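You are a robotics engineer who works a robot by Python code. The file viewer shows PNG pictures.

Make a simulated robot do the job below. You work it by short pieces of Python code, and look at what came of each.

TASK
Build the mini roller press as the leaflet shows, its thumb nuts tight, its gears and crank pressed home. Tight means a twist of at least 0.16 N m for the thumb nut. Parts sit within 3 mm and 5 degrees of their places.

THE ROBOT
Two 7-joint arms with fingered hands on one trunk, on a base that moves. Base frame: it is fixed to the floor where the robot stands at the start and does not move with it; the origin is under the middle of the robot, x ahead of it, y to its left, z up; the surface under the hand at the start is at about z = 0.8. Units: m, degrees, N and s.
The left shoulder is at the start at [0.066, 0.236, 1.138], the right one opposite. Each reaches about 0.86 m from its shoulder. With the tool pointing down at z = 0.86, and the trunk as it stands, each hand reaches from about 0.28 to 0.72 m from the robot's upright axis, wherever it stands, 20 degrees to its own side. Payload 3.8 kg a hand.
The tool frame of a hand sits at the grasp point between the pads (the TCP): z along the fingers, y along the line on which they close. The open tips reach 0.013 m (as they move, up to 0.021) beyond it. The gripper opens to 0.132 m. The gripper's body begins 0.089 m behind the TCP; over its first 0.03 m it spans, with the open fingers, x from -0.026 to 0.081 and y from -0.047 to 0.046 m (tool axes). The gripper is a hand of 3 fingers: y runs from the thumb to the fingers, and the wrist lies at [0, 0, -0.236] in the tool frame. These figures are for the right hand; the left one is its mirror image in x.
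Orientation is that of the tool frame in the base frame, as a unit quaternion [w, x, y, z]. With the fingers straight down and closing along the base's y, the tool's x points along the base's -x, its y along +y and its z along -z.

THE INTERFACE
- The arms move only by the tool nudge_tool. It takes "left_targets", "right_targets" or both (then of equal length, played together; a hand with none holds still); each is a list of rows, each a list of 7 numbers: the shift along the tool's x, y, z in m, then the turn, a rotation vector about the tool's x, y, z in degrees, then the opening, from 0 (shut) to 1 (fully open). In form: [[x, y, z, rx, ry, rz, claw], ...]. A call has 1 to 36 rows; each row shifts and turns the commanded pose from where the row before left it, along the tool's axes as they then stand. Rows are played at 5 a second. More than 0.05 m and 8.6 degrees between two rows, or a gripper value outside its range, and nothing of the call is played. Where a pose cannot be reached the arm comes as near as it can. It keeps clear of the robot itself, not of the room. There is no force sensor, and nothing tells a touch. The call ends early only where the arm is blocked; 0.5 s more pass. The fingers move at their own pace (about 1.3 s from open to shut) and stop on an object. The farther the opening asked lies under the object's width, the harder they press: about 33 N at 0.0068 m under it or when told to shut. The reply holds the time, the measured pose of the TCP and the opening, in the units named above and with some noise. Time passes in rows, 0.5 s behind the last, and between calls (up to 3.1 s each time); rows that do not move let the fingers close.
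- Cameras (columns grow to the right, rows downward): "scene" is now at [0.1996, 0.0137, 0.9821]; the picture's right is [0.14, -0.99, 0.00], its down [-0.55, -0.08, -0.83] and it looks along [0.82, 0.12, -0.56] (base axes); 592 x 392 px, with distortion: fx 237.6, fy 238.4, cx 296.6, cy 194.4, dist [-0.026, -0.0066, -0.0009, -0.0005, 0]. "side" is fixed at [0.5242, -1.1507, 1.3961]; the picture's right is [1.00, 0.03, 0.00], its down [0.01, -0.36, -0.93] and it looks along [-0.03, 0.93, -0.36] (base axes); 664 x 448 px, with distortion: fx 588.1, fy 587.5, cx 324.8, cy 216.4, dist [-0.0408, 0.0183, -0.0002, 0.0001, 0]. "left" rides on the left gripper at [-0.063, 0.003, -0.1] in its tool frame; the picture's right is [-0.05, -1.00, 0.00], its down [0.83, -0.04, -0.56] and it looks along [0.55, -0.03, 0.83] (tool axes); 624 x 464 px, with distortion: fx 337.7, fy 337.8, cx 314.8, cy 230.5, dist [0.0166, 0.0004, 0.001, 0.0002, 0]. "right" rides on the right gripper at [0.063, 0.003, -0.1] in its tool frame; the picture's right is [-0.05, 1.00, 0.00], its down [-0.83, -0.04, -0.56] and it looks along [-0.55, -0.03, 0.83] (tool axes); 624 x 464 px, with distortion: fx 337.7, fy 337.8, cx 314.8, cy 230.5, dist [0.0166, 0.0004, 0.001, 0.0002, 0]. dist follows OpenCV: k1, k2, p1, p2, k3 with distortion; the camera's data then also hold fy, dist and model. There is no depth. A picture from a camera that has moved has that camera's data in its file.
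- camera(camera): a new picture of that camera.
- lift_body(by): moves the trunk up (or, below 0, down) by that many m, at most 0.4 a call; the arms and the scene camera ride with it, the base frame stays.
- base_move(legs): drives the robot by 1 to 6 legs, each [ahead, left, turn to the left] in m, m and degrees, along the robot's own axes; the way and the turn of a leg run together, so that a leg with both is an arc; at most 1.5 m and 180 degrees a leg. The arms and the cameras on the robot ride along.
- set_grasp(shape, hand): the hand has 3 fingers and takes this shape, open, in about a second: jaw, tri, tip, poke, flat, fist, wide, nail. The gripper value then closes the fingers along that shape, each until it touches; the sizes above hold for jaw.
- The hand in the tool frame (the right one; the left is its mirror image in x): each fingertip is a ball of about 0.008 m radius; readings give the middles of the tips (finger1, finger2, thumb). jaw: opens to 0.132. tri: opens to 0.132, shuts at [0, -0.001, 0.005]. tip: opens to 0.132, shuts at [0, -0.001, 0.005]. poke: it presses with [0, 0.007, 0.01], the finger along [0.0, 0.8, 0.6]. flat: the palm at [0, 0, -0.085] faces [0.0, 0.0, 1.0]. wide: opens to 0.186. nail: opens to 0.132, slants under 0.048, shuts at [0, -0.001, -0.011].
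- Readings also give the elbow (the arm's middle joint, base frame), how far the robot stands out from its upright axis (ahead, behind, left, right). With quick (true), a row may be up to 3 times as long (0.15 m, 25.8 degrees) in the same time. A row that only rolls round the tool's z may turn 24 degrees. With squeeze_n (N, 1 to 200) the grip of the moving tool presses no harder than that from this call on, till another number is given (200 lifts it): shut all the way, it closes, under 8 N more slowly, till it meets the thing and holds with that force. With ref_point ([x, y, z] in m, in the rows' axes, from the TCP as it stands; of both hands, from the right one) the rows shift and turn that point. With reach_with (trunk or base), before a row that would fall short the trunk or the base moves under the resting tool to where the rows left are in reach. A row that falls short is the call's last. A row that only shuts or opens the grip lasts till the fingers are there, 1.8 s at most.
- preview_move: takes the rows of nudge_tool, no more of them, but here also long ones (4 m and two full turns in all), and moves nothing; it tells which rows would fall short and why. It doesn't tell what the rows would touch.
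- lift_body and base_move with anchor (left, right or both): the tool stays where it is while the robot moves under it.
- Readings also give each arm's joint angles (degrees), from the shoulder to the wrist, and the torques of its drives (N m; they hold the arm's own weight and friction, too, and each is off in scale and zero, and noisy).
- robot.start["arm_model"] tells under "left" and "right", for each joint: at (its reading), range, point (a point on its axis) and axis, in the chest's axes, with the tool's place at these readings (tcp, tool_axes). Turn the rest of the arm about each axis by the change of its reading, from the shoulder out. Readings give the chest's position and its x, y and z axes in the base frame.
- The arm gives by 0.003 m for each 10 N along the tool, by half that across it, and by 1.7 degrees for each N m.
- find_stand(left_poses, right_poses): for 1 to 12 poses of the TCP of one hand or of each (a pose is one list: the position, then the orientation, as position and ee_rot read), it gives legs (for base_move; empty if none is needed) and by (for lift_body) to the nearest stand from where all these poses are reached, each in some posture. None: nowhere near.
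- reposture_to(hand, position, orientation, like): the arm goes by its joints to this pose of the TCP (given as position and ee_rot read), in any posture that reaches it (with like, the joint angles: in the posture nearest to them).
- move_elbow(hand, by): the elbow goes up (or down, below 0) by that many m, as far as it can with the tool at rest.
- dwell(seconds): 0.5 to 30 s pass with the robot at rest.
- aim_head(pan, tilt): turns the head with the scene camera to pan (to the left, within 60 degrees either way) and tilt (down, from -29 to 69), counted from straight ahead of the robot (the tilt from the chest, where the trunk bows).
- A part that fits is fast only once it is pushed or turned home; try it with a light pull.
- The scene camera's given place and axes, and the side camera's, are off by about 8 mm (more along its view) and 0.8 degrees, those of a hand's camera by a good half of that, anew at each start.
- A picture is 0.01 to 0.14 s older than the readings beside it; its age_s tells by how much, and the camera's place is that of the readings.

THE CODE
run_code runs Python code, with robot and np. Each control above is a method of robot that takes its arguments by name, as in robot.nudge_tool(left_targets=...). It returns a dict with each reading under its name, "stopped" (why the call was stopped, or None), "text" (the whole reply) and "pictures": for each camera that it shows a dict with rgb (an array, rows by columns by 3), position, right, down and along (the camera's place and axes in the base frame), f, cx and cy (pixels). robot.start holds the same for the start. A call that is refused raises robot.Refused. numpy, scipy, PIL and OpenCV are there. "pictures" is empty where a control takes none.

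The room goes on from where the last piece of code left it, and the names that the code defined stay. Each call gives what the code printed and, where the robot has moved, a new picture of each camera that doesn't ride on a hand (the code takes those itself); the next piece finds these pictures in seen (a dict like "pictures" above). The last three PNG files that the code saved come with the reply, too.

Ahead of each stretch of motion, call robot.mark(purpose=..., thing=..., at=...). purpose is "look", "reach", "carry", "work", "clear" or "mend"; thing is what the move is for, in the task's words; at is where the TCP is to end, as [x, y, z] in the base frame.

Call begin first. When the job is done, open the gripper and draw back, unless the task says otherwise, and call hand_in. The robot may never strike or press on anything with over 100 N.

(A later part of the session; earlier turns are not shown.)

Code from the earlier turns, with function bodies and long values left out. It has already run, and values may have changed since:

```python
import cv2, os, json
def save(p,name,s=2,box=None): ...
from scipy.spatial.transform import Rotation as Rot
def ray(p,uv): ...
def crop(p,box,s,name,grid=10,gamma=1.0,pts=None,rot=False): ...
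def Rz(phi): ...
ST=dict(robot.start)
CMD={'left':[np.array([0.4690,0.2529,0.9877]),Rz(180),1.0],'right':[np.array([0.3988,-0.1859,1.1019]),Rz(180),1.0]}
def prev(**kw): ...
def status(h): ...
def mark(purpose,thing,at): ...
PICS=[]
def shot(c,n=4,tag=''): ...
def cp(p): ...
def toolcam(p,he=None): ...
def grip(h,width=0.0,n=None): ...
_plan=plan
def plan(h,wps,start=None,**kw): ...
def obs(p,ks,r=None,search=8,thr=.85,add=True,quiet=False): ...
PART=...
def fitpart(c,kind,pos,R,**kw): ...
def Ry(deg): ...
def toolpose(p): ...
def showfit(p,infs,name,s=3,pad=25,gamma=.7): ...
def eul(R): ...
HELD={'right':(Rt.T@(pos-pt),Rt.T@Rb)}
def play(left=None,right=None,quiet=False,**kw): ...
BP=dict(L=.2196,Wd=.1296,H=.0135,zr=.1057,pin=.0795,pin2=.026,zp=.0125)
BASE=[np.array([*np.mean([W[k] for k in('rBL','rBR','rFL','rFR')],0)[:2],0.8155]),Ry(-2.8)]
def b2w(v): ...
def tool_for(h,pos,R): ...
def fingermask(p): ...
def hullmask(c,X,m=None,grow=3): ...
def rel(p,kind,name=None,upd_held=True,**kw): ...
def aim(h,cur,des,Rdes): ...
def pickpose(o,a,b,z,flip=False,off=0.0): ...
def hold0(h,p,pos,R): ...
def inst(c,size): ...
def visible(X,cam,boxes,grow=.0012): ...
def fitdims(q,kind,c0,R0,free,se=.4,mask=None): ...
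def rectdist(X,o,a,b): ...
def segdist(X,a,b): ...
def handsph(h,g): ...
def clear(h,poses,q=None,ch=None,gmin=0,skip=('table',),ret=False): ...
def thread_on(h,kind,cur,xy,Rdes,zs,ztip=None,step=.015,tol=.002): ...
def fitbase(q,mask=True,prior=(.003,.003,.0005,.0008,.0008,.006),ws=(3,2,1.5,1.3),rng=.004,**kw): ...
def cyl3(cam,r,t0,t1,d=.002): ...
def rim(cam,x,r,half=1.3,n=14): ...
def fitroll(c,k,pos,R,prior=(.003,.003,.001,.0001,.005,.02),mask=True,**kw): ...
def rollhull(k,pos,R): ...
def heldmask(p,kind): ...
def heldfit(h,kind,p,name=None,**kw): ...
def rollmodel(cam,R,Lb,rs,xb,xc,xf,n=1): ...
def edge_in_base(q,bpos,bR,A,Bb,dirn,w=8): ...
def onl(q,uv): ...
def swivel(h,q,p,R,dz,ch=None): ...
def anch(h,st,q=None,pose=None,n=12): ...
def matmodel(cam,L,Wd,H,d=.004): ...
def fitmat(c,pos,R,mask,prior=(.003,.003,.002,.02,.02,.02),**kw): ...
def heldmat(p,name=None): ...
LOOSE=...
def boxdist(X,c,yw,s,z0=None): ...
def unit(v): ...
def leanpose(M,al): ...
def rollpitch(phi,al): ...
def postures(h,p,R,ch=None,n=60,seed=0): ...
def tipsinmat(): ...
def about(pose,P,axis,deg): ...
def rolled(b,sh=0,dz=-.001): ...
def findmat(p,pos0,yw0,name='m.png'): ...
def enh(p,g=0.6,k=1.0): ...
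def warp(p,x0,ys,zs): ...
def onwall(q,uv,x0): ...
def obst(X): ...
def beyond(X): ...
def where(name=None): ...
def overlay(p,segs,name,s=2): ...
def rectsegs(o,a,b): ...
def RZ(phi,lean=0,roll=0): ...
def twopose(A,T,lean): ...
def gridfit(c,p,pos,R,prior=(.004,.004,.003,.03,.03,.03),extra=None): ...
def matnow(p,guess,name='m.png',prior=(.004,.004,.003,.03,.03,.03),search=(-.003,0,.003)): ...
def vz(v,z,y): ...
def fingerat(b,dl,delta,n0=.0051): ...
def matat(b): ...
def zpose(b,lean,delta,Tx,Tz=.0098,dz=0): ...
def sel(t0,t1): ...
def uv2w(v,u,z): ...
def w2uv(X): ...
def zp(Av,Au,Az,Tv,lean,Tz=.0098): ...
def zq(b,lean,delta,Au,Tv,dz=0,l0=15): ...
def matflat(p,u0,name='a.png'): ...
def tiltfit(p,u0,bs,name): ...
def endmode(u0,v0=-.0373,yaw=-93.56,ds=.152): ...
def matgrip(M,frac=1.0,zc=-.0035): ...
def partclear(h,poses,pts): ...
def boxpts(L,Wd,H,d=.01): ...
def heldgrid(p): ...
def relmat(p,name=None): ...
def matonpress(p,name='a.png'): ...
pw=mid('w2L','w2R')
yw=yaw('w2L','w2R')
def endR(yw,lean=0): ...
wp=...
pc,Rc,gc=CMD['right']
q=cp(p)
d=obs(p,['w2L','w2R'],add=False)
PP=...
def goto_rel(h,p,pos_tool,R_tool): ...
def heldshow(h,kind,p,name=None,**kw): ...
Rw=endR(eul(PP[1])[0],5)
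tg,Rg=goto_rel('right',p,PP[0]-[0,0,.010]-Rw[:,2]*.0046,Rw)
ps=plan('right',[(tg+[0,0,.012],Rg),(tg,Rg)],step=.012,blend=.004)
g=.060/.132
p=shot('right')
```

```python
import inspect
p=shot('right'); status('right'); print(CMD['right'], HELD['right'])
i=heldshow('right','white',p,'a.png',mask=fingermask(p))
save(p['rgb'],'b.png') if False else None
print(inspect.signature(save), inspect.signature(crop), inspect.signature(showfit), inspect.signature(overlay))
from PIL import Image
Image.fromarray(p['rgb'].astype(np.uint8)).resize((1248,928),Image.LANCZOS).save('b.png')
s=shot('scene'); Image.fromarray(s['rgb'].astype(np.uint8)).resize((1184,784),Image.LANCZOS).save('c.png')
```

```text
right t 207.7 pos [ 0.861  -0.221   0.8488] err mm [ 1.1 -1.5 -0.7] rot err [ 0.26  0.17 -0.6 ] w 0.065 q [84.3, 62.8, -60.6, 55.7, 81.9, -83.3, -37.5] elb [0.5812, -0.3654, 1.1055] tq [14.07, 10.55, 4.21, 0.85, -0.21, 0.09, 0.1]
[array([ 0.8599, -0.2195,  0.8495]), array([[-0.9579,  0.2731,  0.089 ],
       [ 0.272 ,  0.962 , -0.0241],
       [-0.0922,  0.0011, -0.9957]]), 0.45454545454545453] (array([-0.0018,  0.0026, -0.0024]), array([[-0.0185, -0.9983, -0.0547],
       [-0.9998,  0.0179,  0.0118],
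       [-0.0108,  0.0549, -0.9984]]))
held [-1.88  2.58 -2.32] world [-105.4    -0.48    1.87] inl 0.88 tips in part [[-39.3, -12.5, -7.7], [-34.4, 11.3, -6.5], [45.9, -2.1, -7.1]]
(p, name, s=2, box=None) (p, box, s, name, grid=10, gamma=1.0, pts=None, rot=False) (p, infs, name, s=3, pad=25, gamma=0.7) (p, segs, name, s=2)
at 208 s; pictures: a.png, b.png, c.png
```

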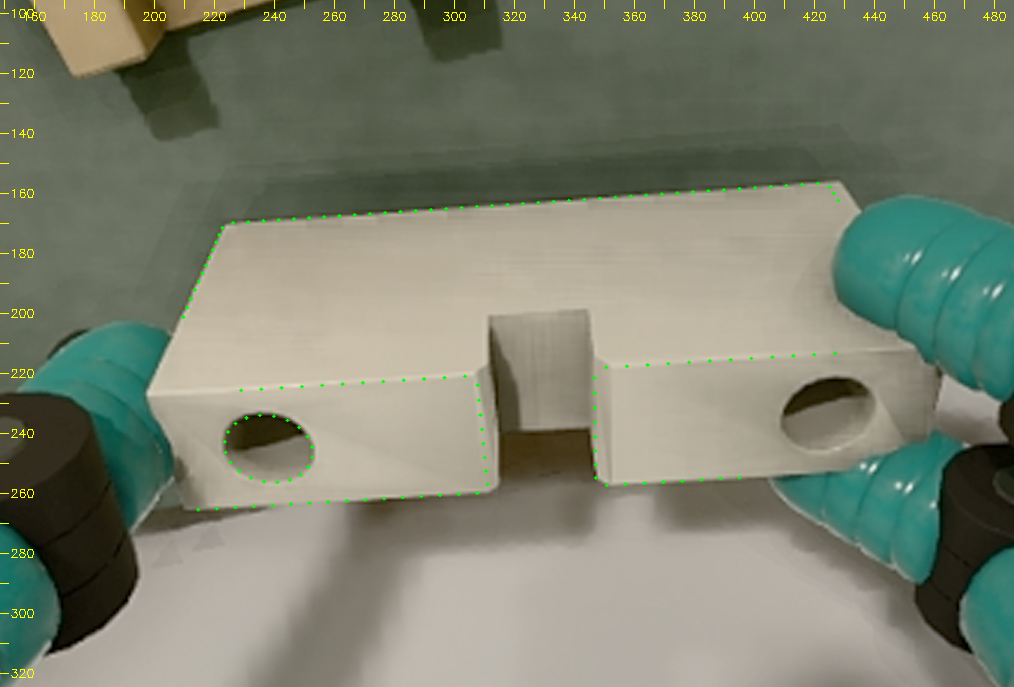

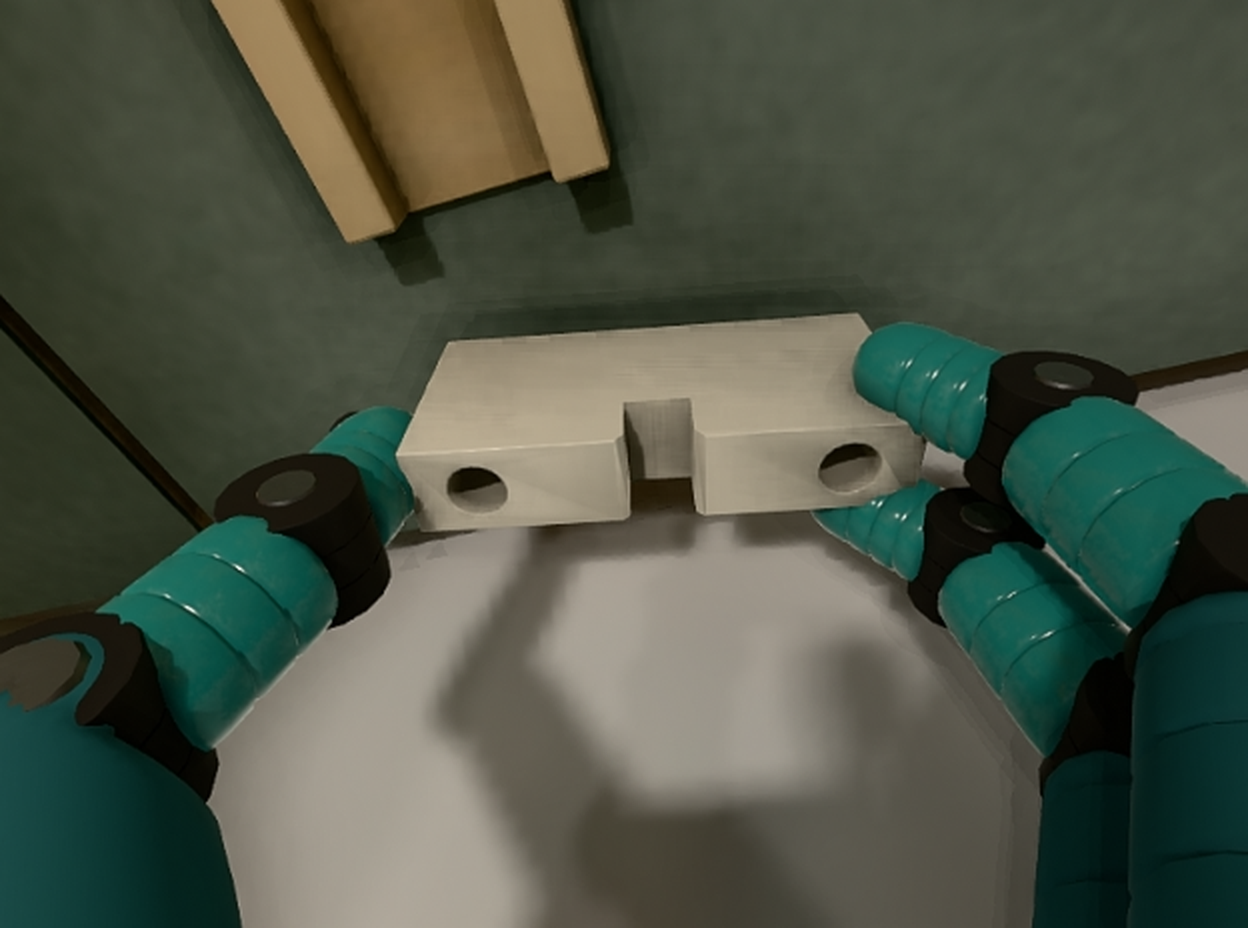

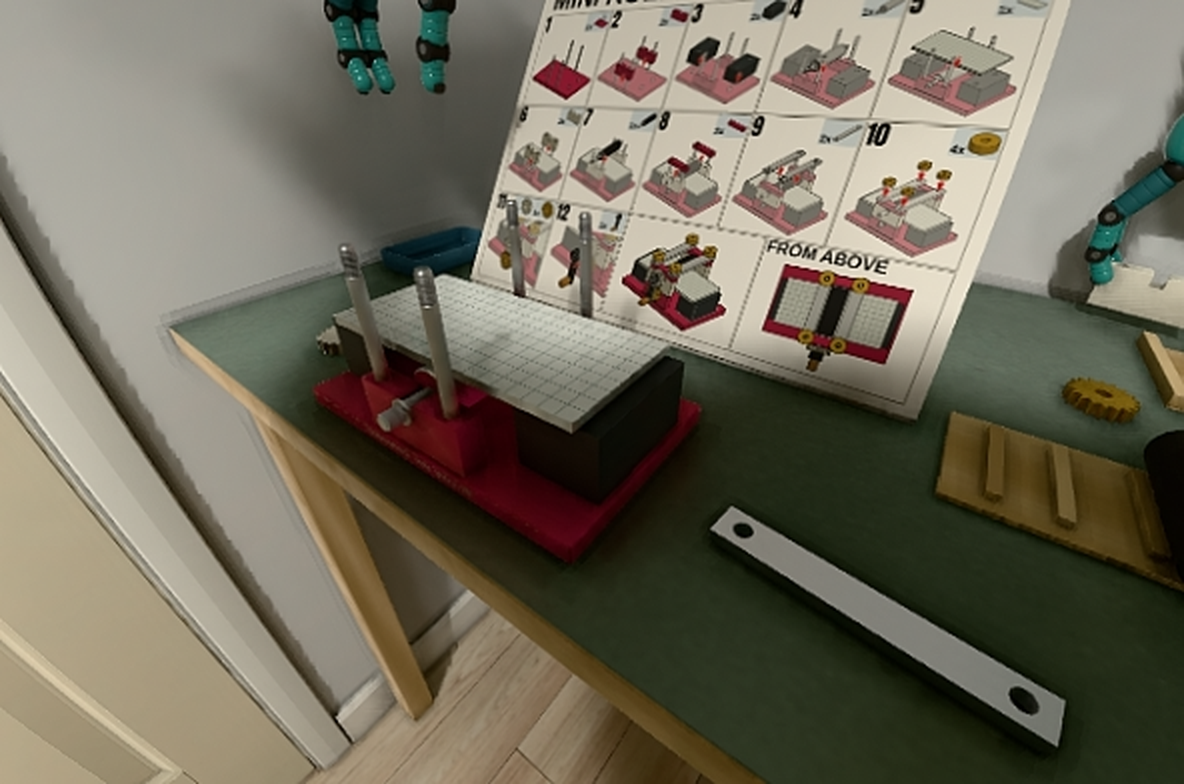

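```python
def tealmask(p,k=5):
    a=cv2.GaussianBlur(p['rgb'],(5,5),0).astype(float)+3
    m=((a[...,1]>1.7*a[...,0])&(a[...,2]>1.5*a[...,0])).astype(np.uint8)
    return cv2.dilate(m,np.ones((k,k),np.uint8))
i=heldshow('right','white',p,'a.png',mask=tealmask(p))
i=heldshow('right','white',p,'a.png',mask=tealmask(p))
print(HELD['right'])
LOOSE.pop('w2',None)
Rdes=BASE[1]@Ry(-90)
top=b2w(np.array([0.056,0,BP['zr']+0.0385+0.012]))
pt,Rt=tool_for('right',top,Rdes); print(pt,eul(Rt))
g=CMD['right'][2]*0.132
ps=plan('right',[((0.84,-0.215,0.885),None,None),((0.72,-0.20,0.92),None,None),((0.57,-0.14,0.95),None,None),((0.505,-0.01,0.975),None,None),(pt,Rt,None)],step=.035)
clear('right',ps); partclear('right',ps,boxpts(.0796,.016,.0385)); prev(right=ps)
for a in ps: print(a[0],eul(a[1]),a[2])
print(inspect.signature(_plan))
```

```text
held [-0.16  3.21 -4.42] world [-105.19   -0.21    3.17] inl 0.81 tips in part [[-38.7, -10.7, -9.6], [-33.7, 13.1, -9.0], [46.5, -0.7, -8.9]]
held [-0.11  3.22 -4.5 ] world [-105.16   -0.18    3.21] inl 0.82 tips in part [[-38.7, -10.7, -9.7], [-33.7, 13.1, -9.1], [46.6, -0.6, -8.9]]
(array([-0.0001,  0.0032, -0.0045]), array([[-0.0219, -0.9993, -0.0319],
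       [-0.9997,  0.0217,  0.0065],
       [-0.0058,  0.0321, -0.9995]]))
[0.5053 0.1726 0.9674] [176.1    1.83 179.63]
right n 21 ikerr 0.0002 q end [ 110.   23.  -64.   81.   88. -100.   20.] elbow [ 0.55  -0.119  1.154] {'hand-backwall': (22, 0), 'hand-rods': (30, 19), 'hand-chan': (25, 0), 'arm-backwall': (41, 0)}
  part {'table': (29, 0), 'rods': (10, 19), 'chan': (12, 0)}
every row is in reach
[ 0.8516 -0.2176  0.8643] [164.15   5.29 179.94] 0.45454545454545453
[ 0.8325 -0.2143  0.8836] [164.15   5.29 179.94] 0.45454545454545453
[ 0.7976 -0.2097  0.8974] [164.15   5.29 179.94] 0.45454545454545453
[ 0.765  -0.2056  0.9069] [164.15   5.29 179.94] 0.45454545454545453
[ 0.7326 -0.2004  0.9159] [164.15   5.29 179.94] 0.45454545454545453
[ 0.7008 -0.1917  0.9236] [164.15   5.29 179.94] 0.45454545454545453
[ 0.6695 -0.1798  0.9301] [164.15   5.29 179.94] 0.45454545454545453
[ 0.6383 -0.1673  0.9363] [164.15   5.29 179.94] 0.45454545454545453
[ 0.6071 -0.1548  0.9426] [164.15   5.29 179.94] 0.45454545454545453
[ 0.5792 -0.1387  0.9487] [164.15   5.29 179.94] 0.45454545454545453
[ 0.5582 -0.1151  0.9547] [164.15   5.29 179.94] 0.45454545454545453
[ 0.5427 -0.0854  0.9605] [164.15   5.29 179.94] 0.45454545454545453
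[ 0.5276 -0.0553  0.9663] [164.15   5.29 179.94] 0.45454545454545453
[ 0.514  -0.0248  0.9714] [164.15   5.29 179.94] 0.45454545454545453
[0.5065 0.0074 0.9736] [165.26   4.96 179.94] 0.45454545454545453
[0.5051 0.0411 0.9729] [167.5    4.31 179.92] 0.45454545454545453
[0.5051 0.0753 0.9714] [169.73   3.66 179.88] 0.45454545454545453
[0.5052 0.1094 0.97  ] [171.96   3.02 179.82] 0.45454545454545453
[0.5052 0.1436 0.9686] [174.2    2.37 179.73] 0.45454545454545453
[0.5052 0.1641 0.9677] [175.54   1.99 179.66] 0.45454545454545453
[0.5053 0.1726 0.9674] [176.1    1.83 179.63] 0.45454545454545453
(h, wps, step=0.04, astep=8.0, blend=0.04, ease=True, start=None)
at 208 s; pictures: scene, side, a.png
```

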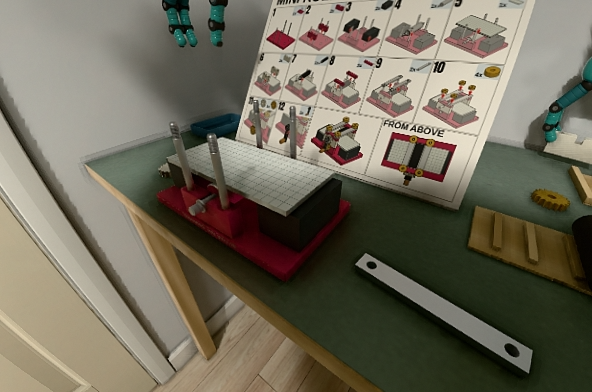

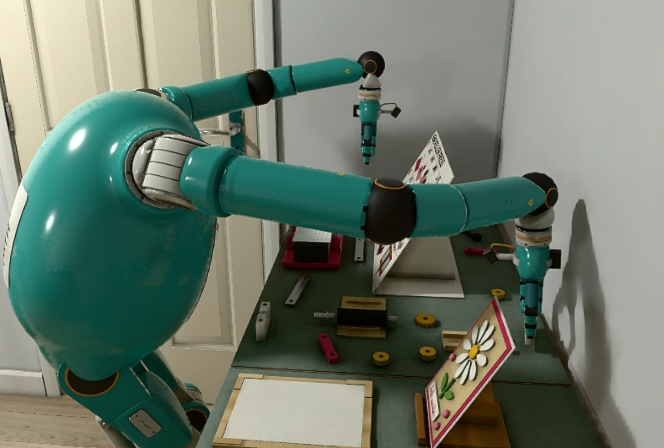

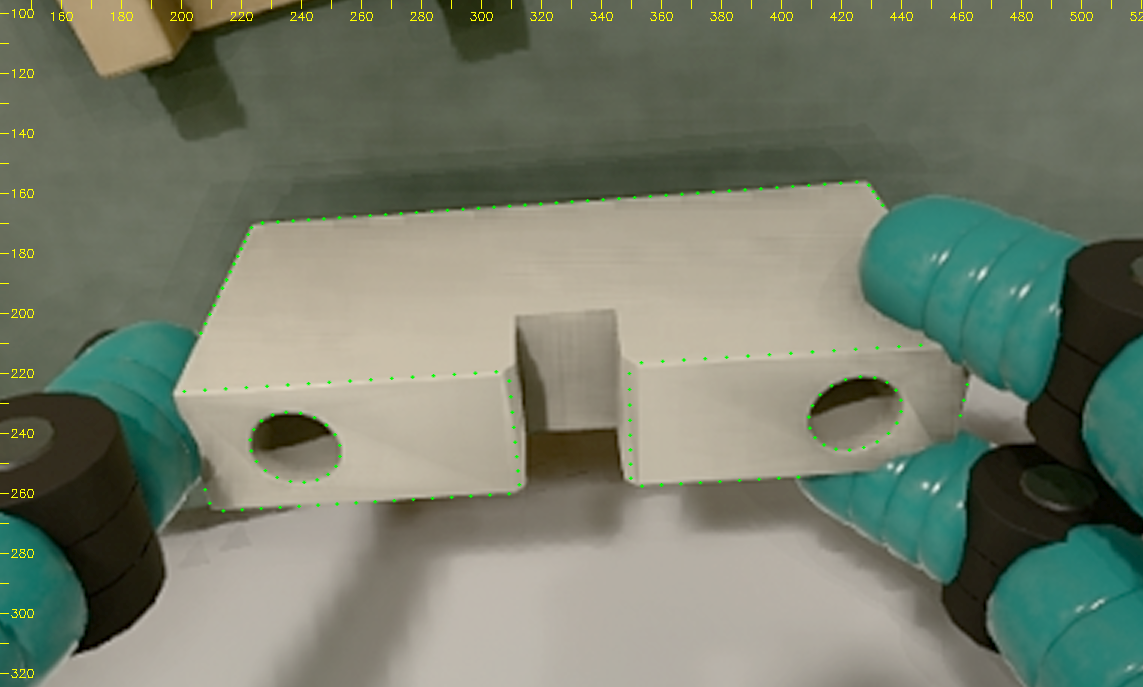

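```python
mark('carry','white block',tool_for('right',b2w(np.array([0.056,0,.0705])),Rdes)[0])
ps=plan('right',[((0.845,-0.216,0.888),None,None),((0.72,-0.20,0.922),None,None),((0.57,-0.14,0.95),None,None),((0.505,-0.01,0.978),Rt,None),(pt+[0,0,.002],Rt,None)],step=.035)
clear('right',ps); partclear('right',ps,boxpts(.0796,.016,.0385))
play(right=ps)
p=shot('right')
_oldrel=rel
def rel(p,kind,name=None,upd_held=True,**kw):
    h=p['cam']
    if upd_held: i1=heldfit(h,kind,p,mask=tealmask(p)) if kind in('white',) else heldfit(h,kind,p)
    q=cp(p); pos,Rb,inf=fitbase(q,heldmask(p,kind),**kw); pt,Rt=toolpose(p); hp,hR=HELD[h]
    a=Rb.T@(pt+Rt@hp-pos); Ra=Rb.T@Rt@hR; H=PART[kind]['H']
    print('base',pos,eul(Rb),'inl %.2f n %d'%(inf['inl'],inf['n']),'| part top',np.round(a*1000,2),'bottom',np.round((a-Ra[:,2]*H)*1000,2),eul(Ra))
    if name: showfit(q,[inf]+([i1] if upd_held else []),name,3,pad=40)
    return a,Ra,pos,Rb
cur=rel(p,'white','a.png')
```

```text
right n 22 ikerr 0.0001 q end [ 110.   23.  -64.   81.   88. -100.   20.] elbow [ 0.55  -0.119  1.156] {'hand-backwall': (20, 0), 'hand-rods': (33, 20), 'hand-chan': (26, 0), 'arm-backwall': (38, 0)}
  part {'table': (29, 0), 'rods': (12, 21), 'chan': (14, 0)}
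right t 212.5 pos [0.5083 0.1694 0.9701] err mm [ 3.  -3.2  0.7] rot err [-0.07  0.12 -0.23] w 0.0646 q [109.5, 23.2, -64.6, 80.5, 88.1, -99.6, 19.1] elb [0.5508, -0.1199, 1.1588] tq [14.52, 6.35, 5.51, 0.82, -0.34, 0.15, 0.04]
held [-0.23  3.73 -4.6 ] [91.26 -0.52 -1.62] inl 0.74
base [0.4498 0.1791 0.8163] [-2.69 -0.01 -0.  ] inl 0.79 n 140 | part top [ 59.55  -1.1  157.96] bottom [ 59.56  -1.3  119.46] [-90.03  -0.3    0.03]
at 212 s; pictures: scene, side, a.png
```

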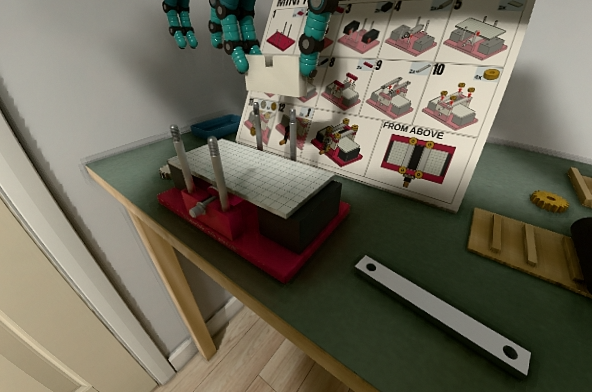

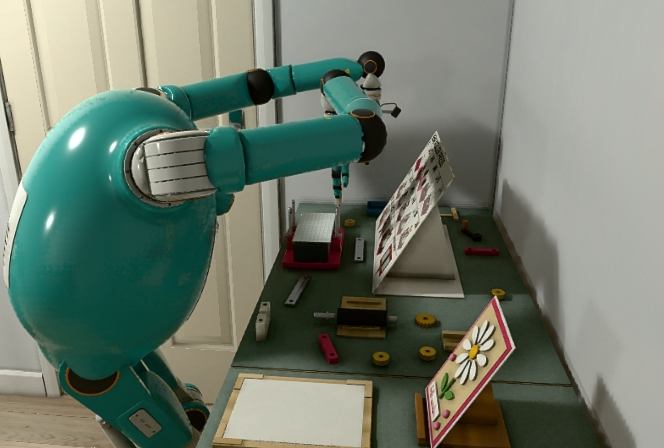

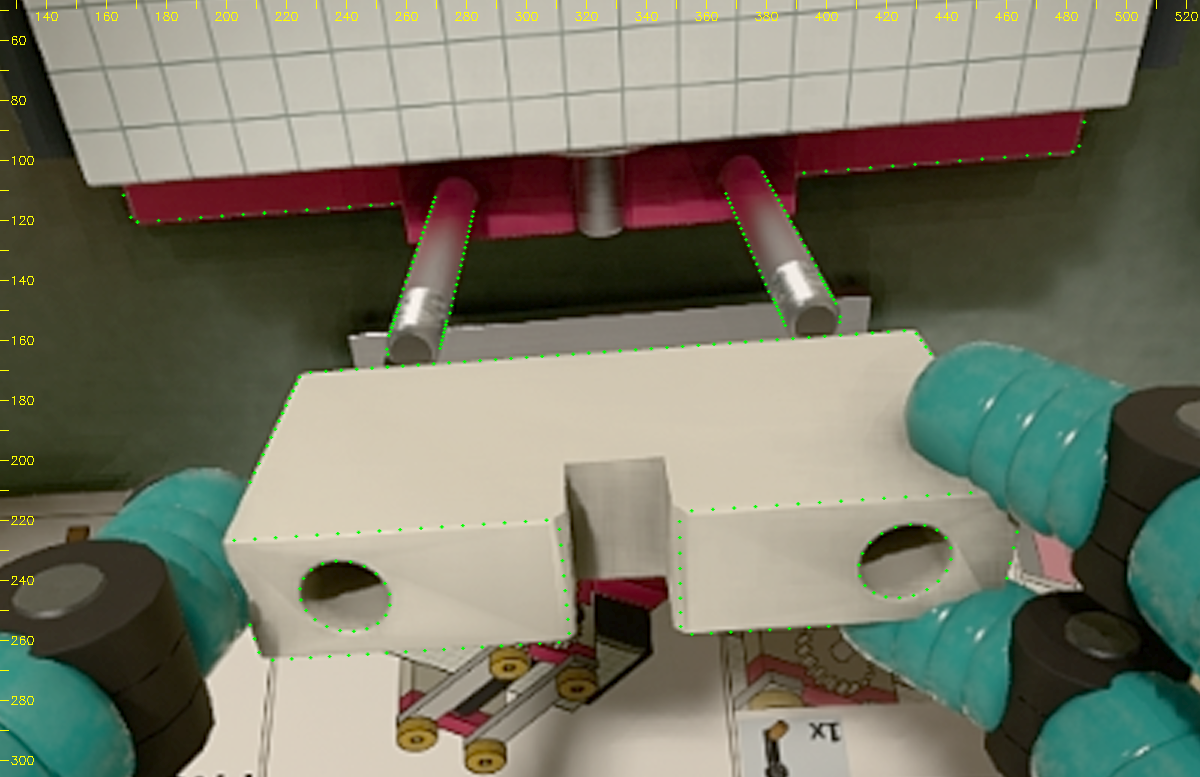

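```python
pa,Ra=aim('right',cur,(0.056,0,BP['zr']+0.0385+.004),Rdes)
play(right=plan('right',[(pa,Ra)],step=.006))
p=shot('right'); cur=rel(p,'white','a.png')
```

```text
right t 213.9 pos [0.5041 0.1736 0.9595] err mm [ 2.5 -0.3  0.4] rot err [ 0.12 -0.12 -0.36] w 0.0646 q [109.8, 23.5, -66.1, 81.8, 88.1, -97.9, 23.2] elb [0.5524, -0.1213, 1.1533] tq [14.83, 6.77, 5.41, 0.77, -0.18, 0.02, -0.02]
held [-0.21  3.76 -4.61] [91.23 -0.49 -1.7 ] inl 0.71
base [0.4497 0.1797 0.8164] [-2.64 -0.01 -0.  ] inl 0.86 n 98 | part top [ 55.99   0.48 147.29] bottom [ 56.15   0.7  108.79] [-93.01   0.35   0.21]
at 214 s; pictures: scene, side, a.png
```

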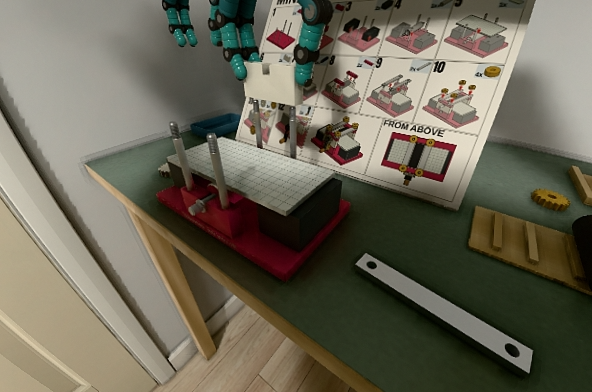

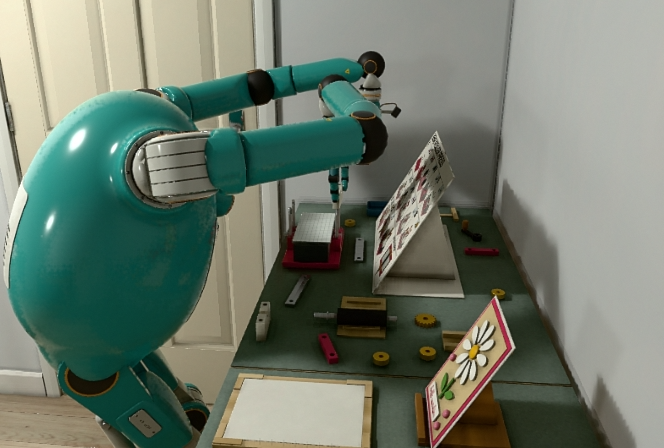

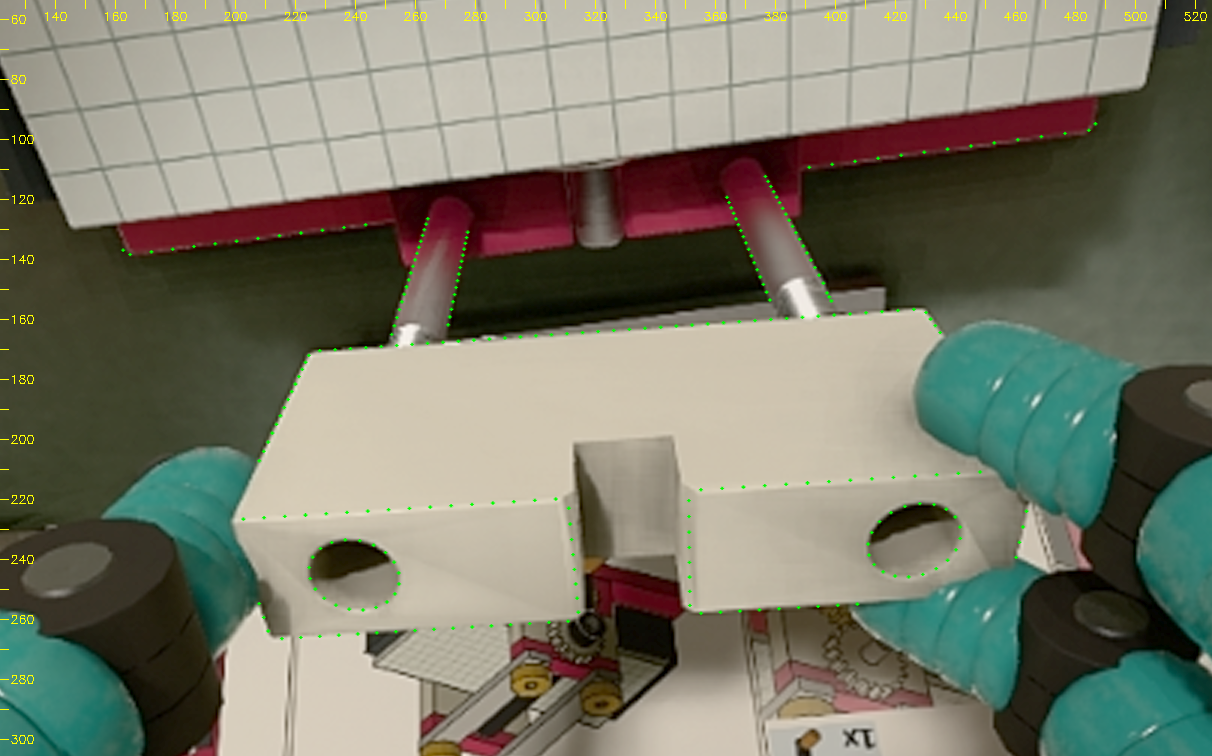

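```python
RW=Ry(-90)
cur,ok=thread_on('right','white',cur,(0.056,0),RW,[0.097]); print(ok)
```

```text
right t 215.4 pos [0.5047 0.173  0.9473] err mm [ 2.9 -0.4 -0. ] rot err [ 0.09  0.1  -0.39] w 0.0646 q [108.5, 23.2, -66.5, 81.6, 87.4, -97.1, 19.9] elb [0.5504, -0.117, 1.1483] tq [14.41, 5.49, 4.99, 1.26, -0.28, 0.09, 0.1]
held [-0.19  3.75 -4.59] [91.3  -0.43 -1.7 ] inl 0.79
base [0.4486 0.1789 0.8164] [-2.66 -0.01  0.  ] inl 0.83 n 78 | part top [ 55.58   0.39 135.42] bottom [55.47  0.46 96.92] [-89.94   0.09  -0.16]
True
at 215 s; pictures: scene, side, a.png
```

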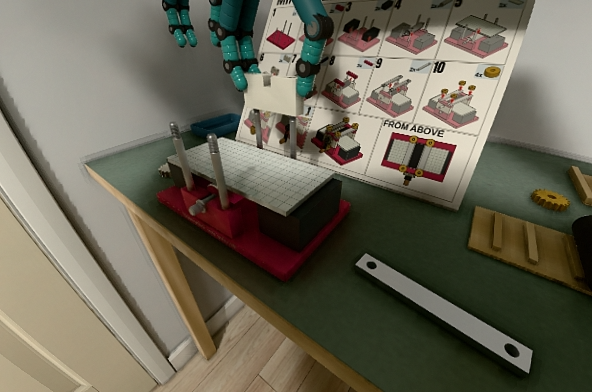

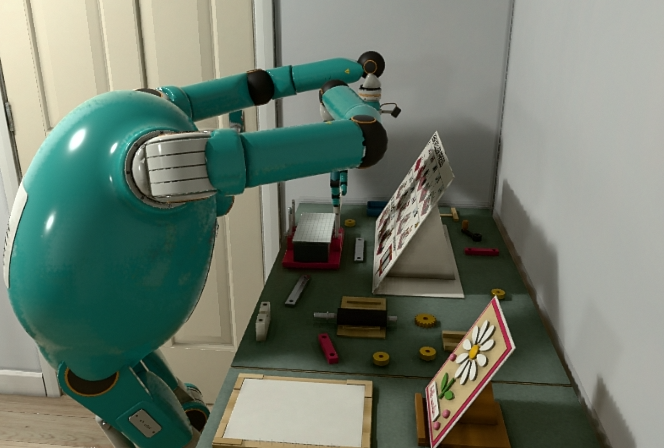

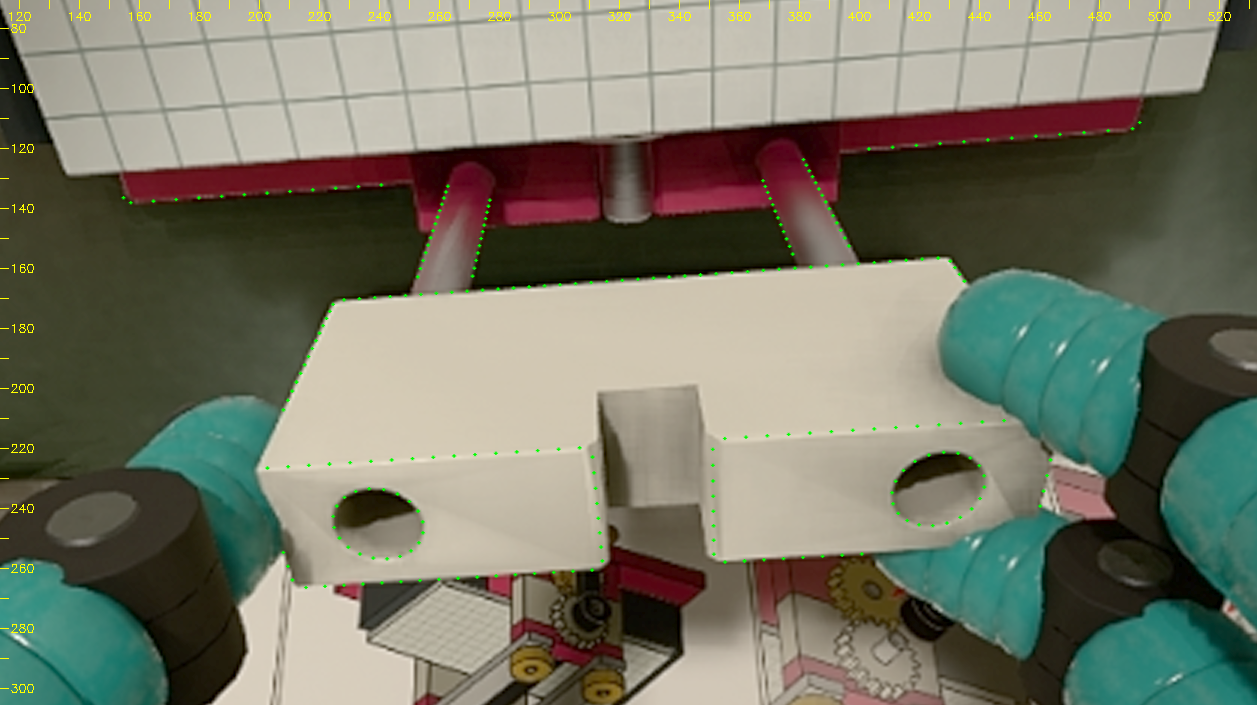

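```python
pz,Ra=aim('right',cur,(0.0558,0.0002,0.0385+0.0325),RW)
play(right=plan('right',[(pz,Ra)],step=.013))
p=shot('right'); cur=rel(p,'white','a.png')
```

```text
right t 217.2 pos [0.5058 0.1723 0.8824] err mm [ 3.8 -0.9 -0.5] rot err [ 0.19  0.26 -0.34] w 0.0634 q [102.8, 21.8, -69.9, 82.0, 82.2, -92.5, 19.7] elb [0.5541, -0.1227, 1.111] tq [14.5, 5.01, 5.29, 2.15, -0.25, 0.33, 0.12]
held [ 0.66  3.7  -6.32] [90.4  -2.21  3.72] inl 0.45
base [0.4508 0.1777 0.8163] [-2.65 -0.   -0.  ] inl 0.54 n 39 | part top [53.45  0.61 74.08] bottom [56.93 -0.52 35.75] [-90.83  -1.63   5.21]
at 217 s; pictures: scene, side, a.png
```

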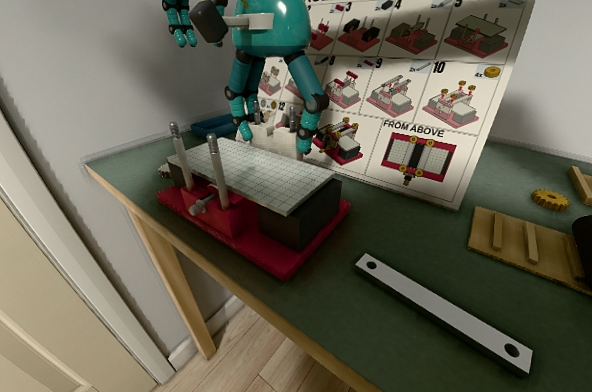

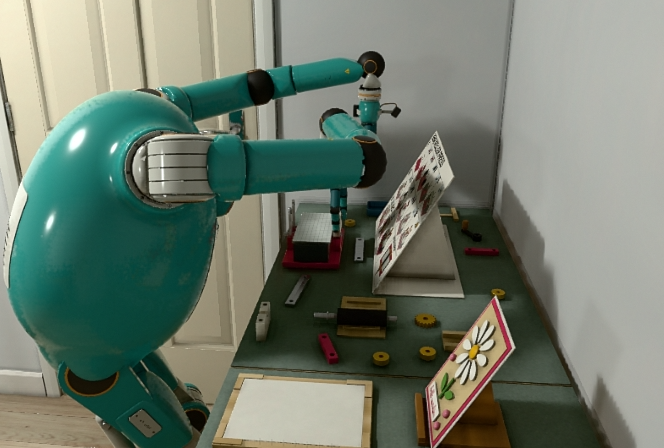

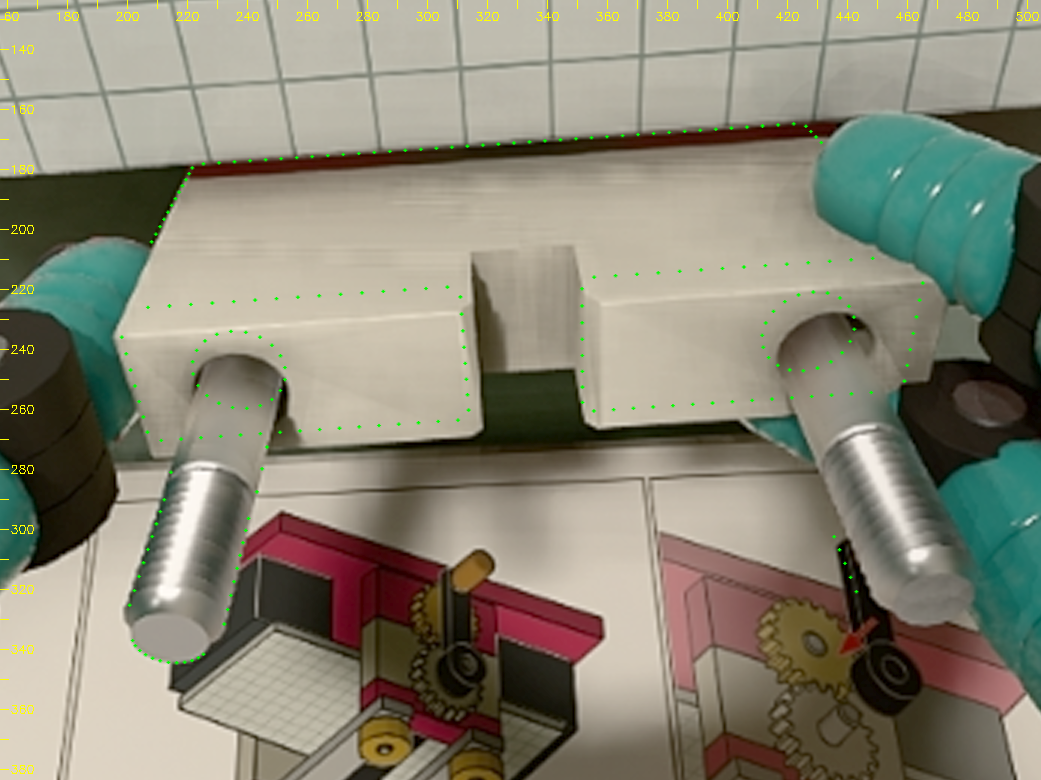

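```python
H0=(np.array([-0.00019,0.00375,-0.00459]),Rot.from_euler('ZYX',[91.3,-.43,-1.7],degrees=True).as_matrix()); H0=(H0[0],np.diag([1,-1,-1.])@H0[1])
c=toolcam(p); res=[]
pt_,Rt_=toolpose(p); q=cp(p)
def rodmask(c_,Rb=None,pos=None,z0=.07,world=True):
    m=tealmask(p)
    return m
for dz in(-.002,-.004,-.006):
  for dx in(0,-.001):
    pos,R,inf=fitpart(c,'white',H0[0]+[dx,0,dz],H0[1],mask=tealmask(p)); res.append((inf['inl'],pos,R,inf)); print(dz,dx,np.round(pos*1000,2),eul(np.diag([1,-1,-1.])@R),inf['inl'])
b=max(res,key=lambda t:t[0]); HELD['right']=(b[1],b[2]); showfit(c,[b[3]],'a.png',3,pad=70)
hp,hR=HELD['right']; print('top in press (nominal base)',np.round(BASE[1].T@(pt_+Rt_@hp-BASE[0])*1000,2),eul(BASE[1].T@Rt_@hR))
s=shot('scene',8); crop(s,(220,80,340,190),8,'b.png')
```

```text
-0.002 0 [ 0.21  4.96 -9.31] [90.01 -3.1   0.81] 0.6132596685082873
-0.002 -0.001 [ 0.22  5.   -9.38] [89.98 -3.14  0.79] 0.6111111111111112
-0.004 0 [ 0.23  5.02 -9.52] [89.97 -3.11  0.72] 0.5865921787709497
-0.004 -0.001 [ 0.24  5.01 -9.52] [89.98 -3.1   0.72] 0.5777777777777777
-0.006 0 [-0.1   5.05 -9.65] [89.95 -3.09  0.07] 0.6444444444444445
-0.006 -0.001 [-0.12  5.04 -9.63] [89.94 -3.1   0.05] 0.6444444444444445
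top in press (nominal base) [55.48  1.28 77.54] [-91.31  -2.49   1.57]
at 221 s; pictures: a.png, b.png
```

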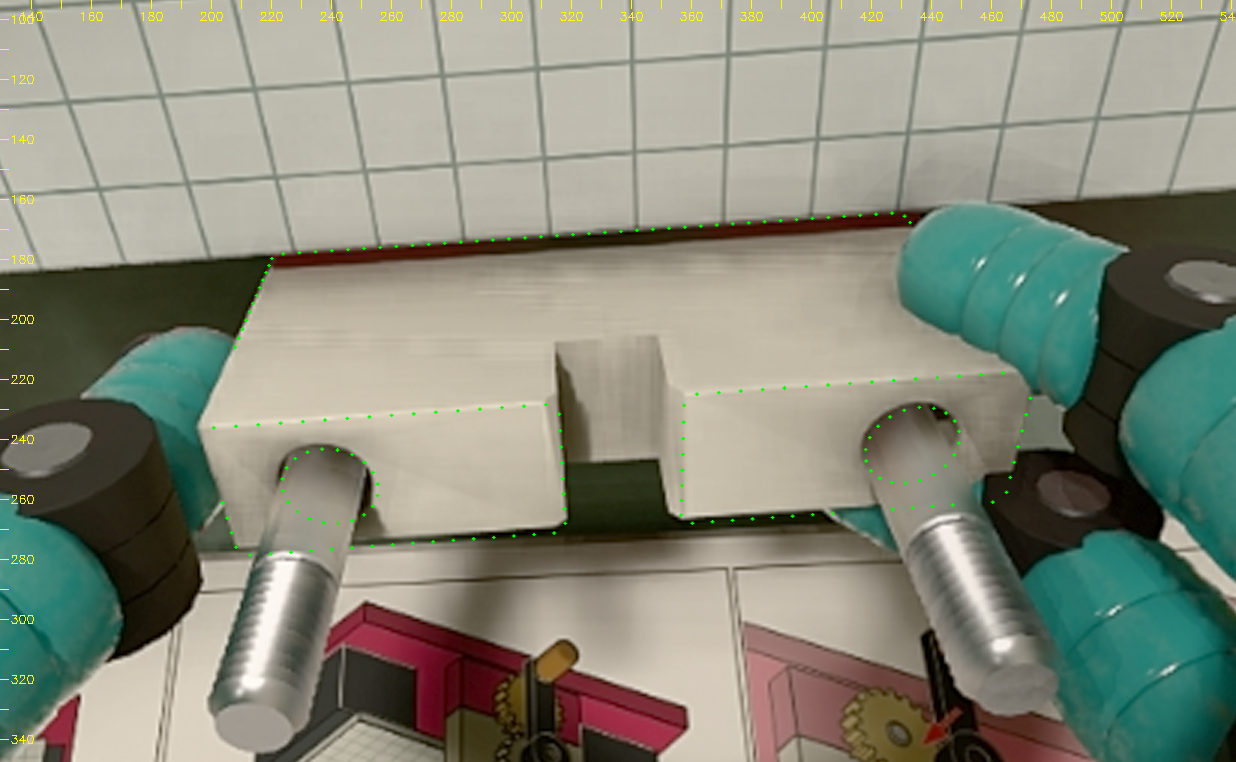

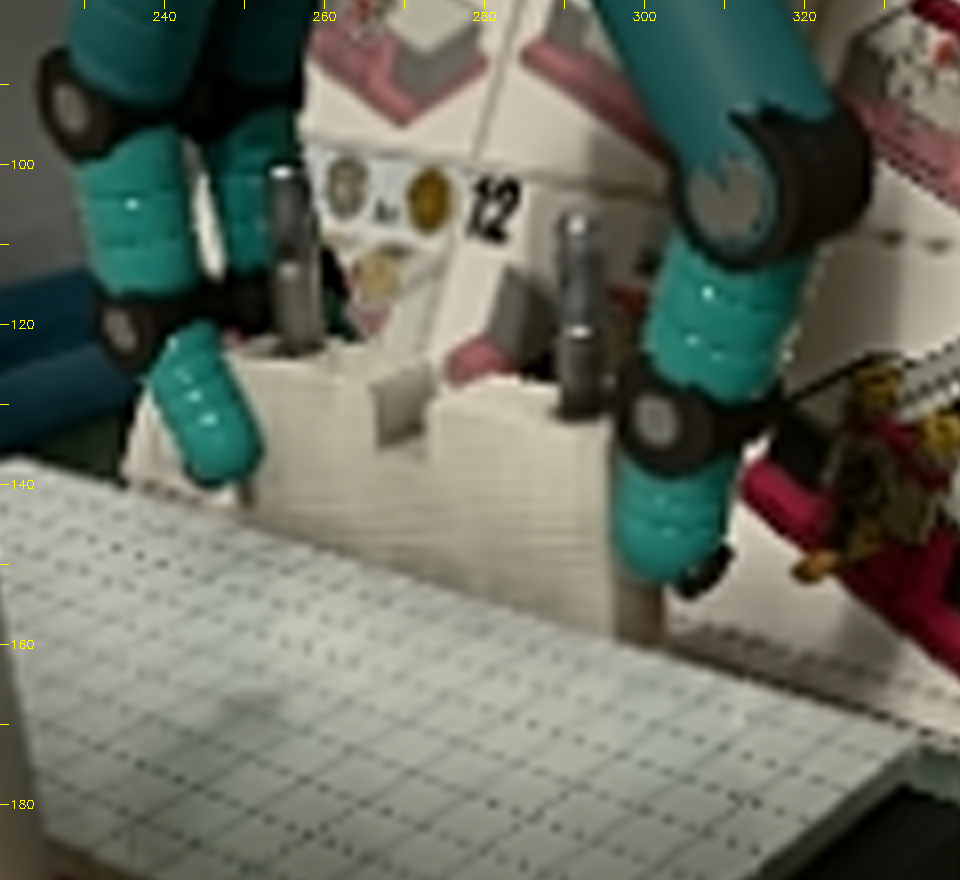

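```python
mark('clear','white block',CMD['right'][0]+[0,0,.06])
grip('right',0.104,14)
p=shot('right'); q=cp(p)
Image.fromarray(p['rgb'].astype(np.uint8)).resize((1248,928),Image.LANCZOS).save('b.png')
pos,R,inf=fitpart(q,'white',b2w(np.array([.056,0,.0705])),BASE[1]@RW,mask=tealmask(p)); print(np.round(BASE[1].T@(pos-BASE[0])*1000,2),eul(BASE[1].T@R),inf['inl']); showfit(q,[inf],'a.png',3,pad=70)
```

```text
width 0.1107 tips [[0.0115, 0.0609, 0.0071], [-0.0123, 0.0622, 0.005], [0.0005, -0.0616, 0.0042]]
[55.95  2.12 70.64] [-89.55   0.16   0.26] 0.5727699530516432
at 223 s; pictures: scene, side, b.png, a.png
```

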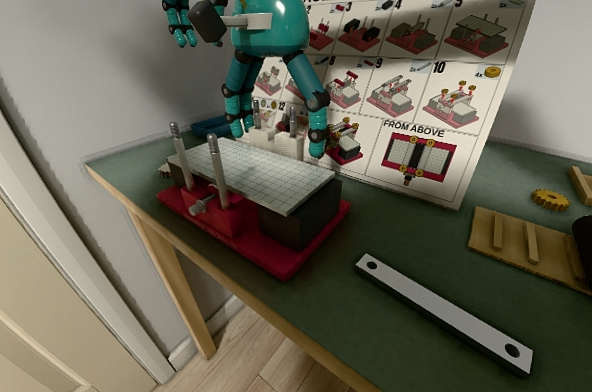

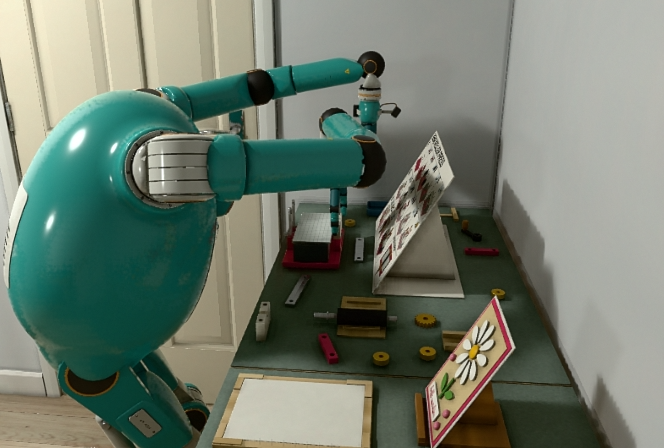

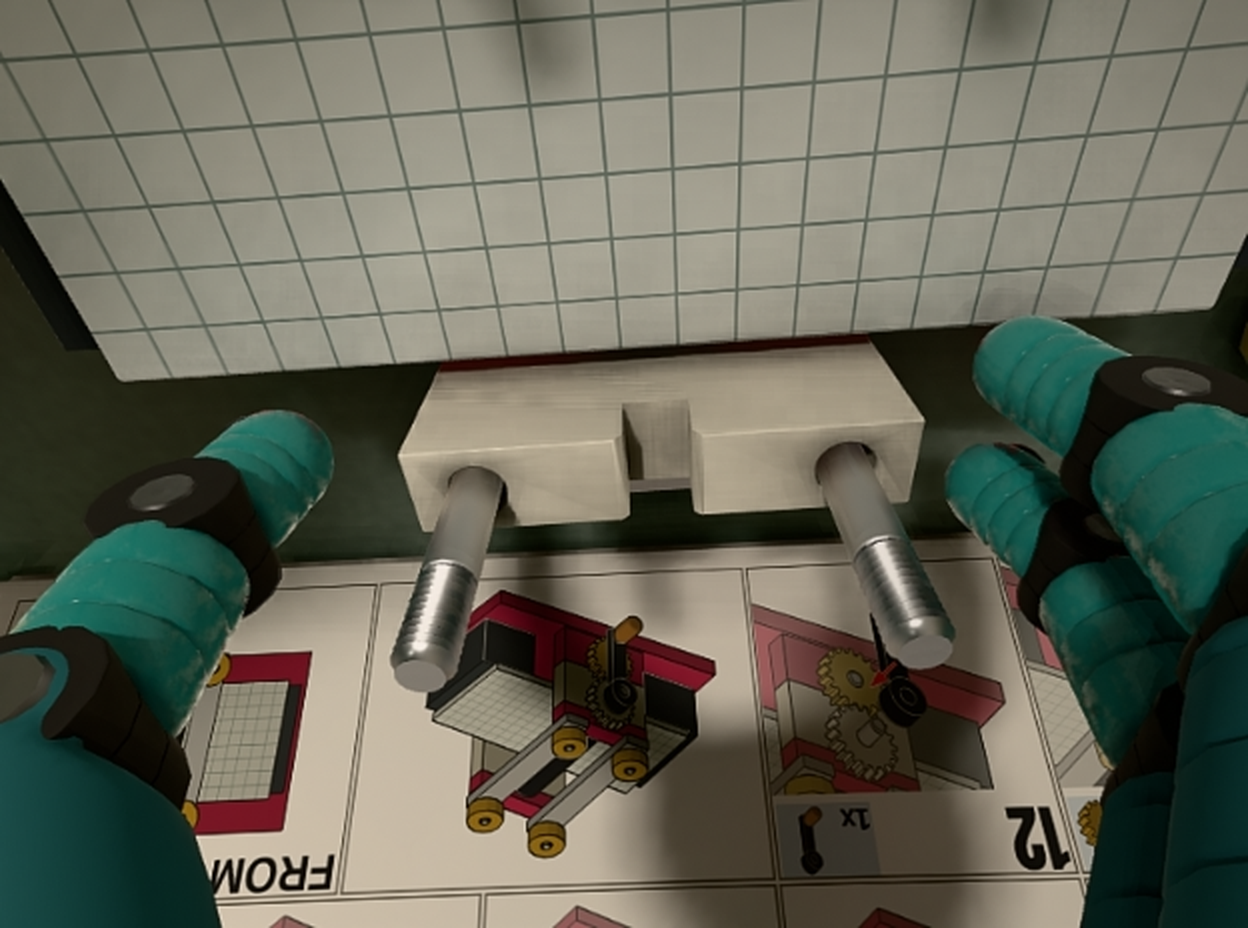

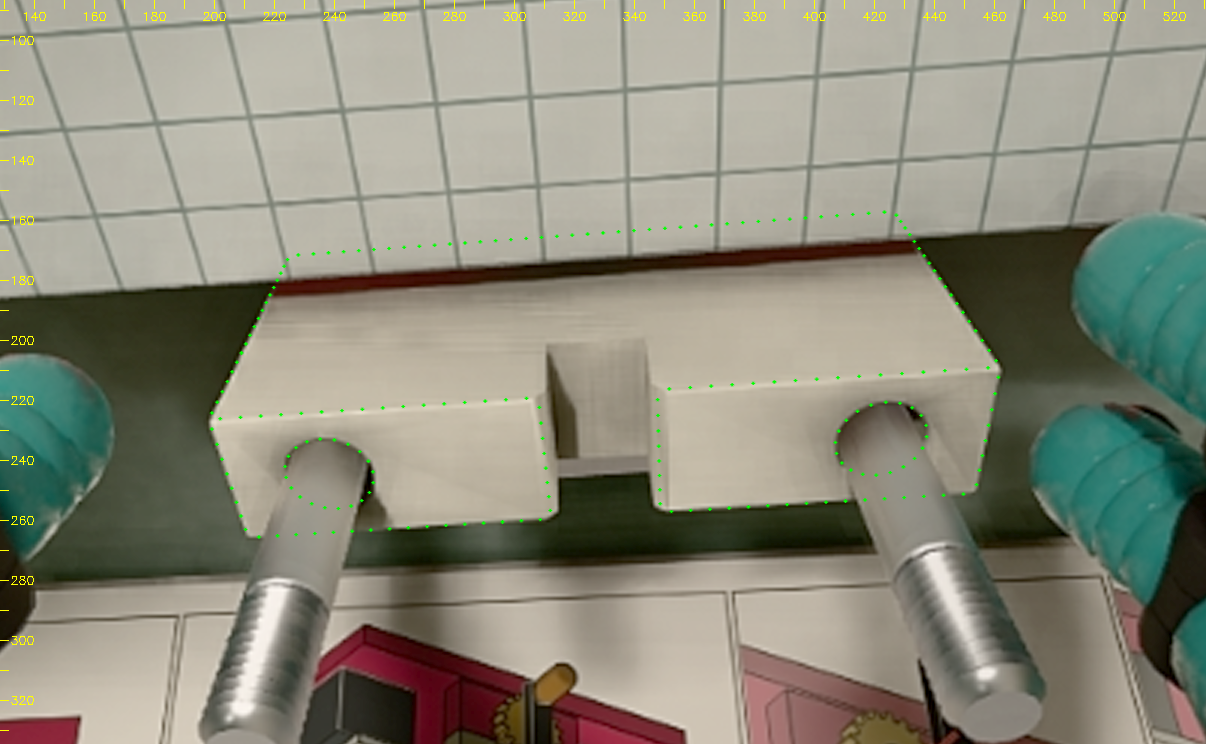

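```python
def onplane(q,uv,x):
    d=BASE[1].T@ray(q,np.array(uv,float)).ravel(); o=BASE[1].T@(q['position']-BASE[0]); t=(x-o[0])/d[0]; return np.round((o+t*d)*1000,1)
for P in PICS[-3:]:
    if P['cam']!='right': continue
    q_=cp(P); col=P['rgb'][150:200,245:255].astype(float).mean(1); g_=col[:,1]; d=np.diff(g_)
    a=np.argmin(d[15:])+15+150.5; b_=np.argmax(d[20:])+20+150.5
    print(P['id'],a,b_,onplane(q_,(250,a),.048),onplane(q_,(250,b_),.048))
crop(p,(190,160,300,230),10,'a.png',gamma=.5)
s=shot('side',8); crop(s,(280,190,380,280),10,'b.png',gamma=.7)
```

```text
125 175.5 181.5 [ 48.  -29.2  39.1] [ 48.  -28.4  44.1]
127 177.5 183.5 [ 48.  -26.3  39.6] [ 48.  -25.6  44.6]
at 223 s; pictures: a.png, b.png
```

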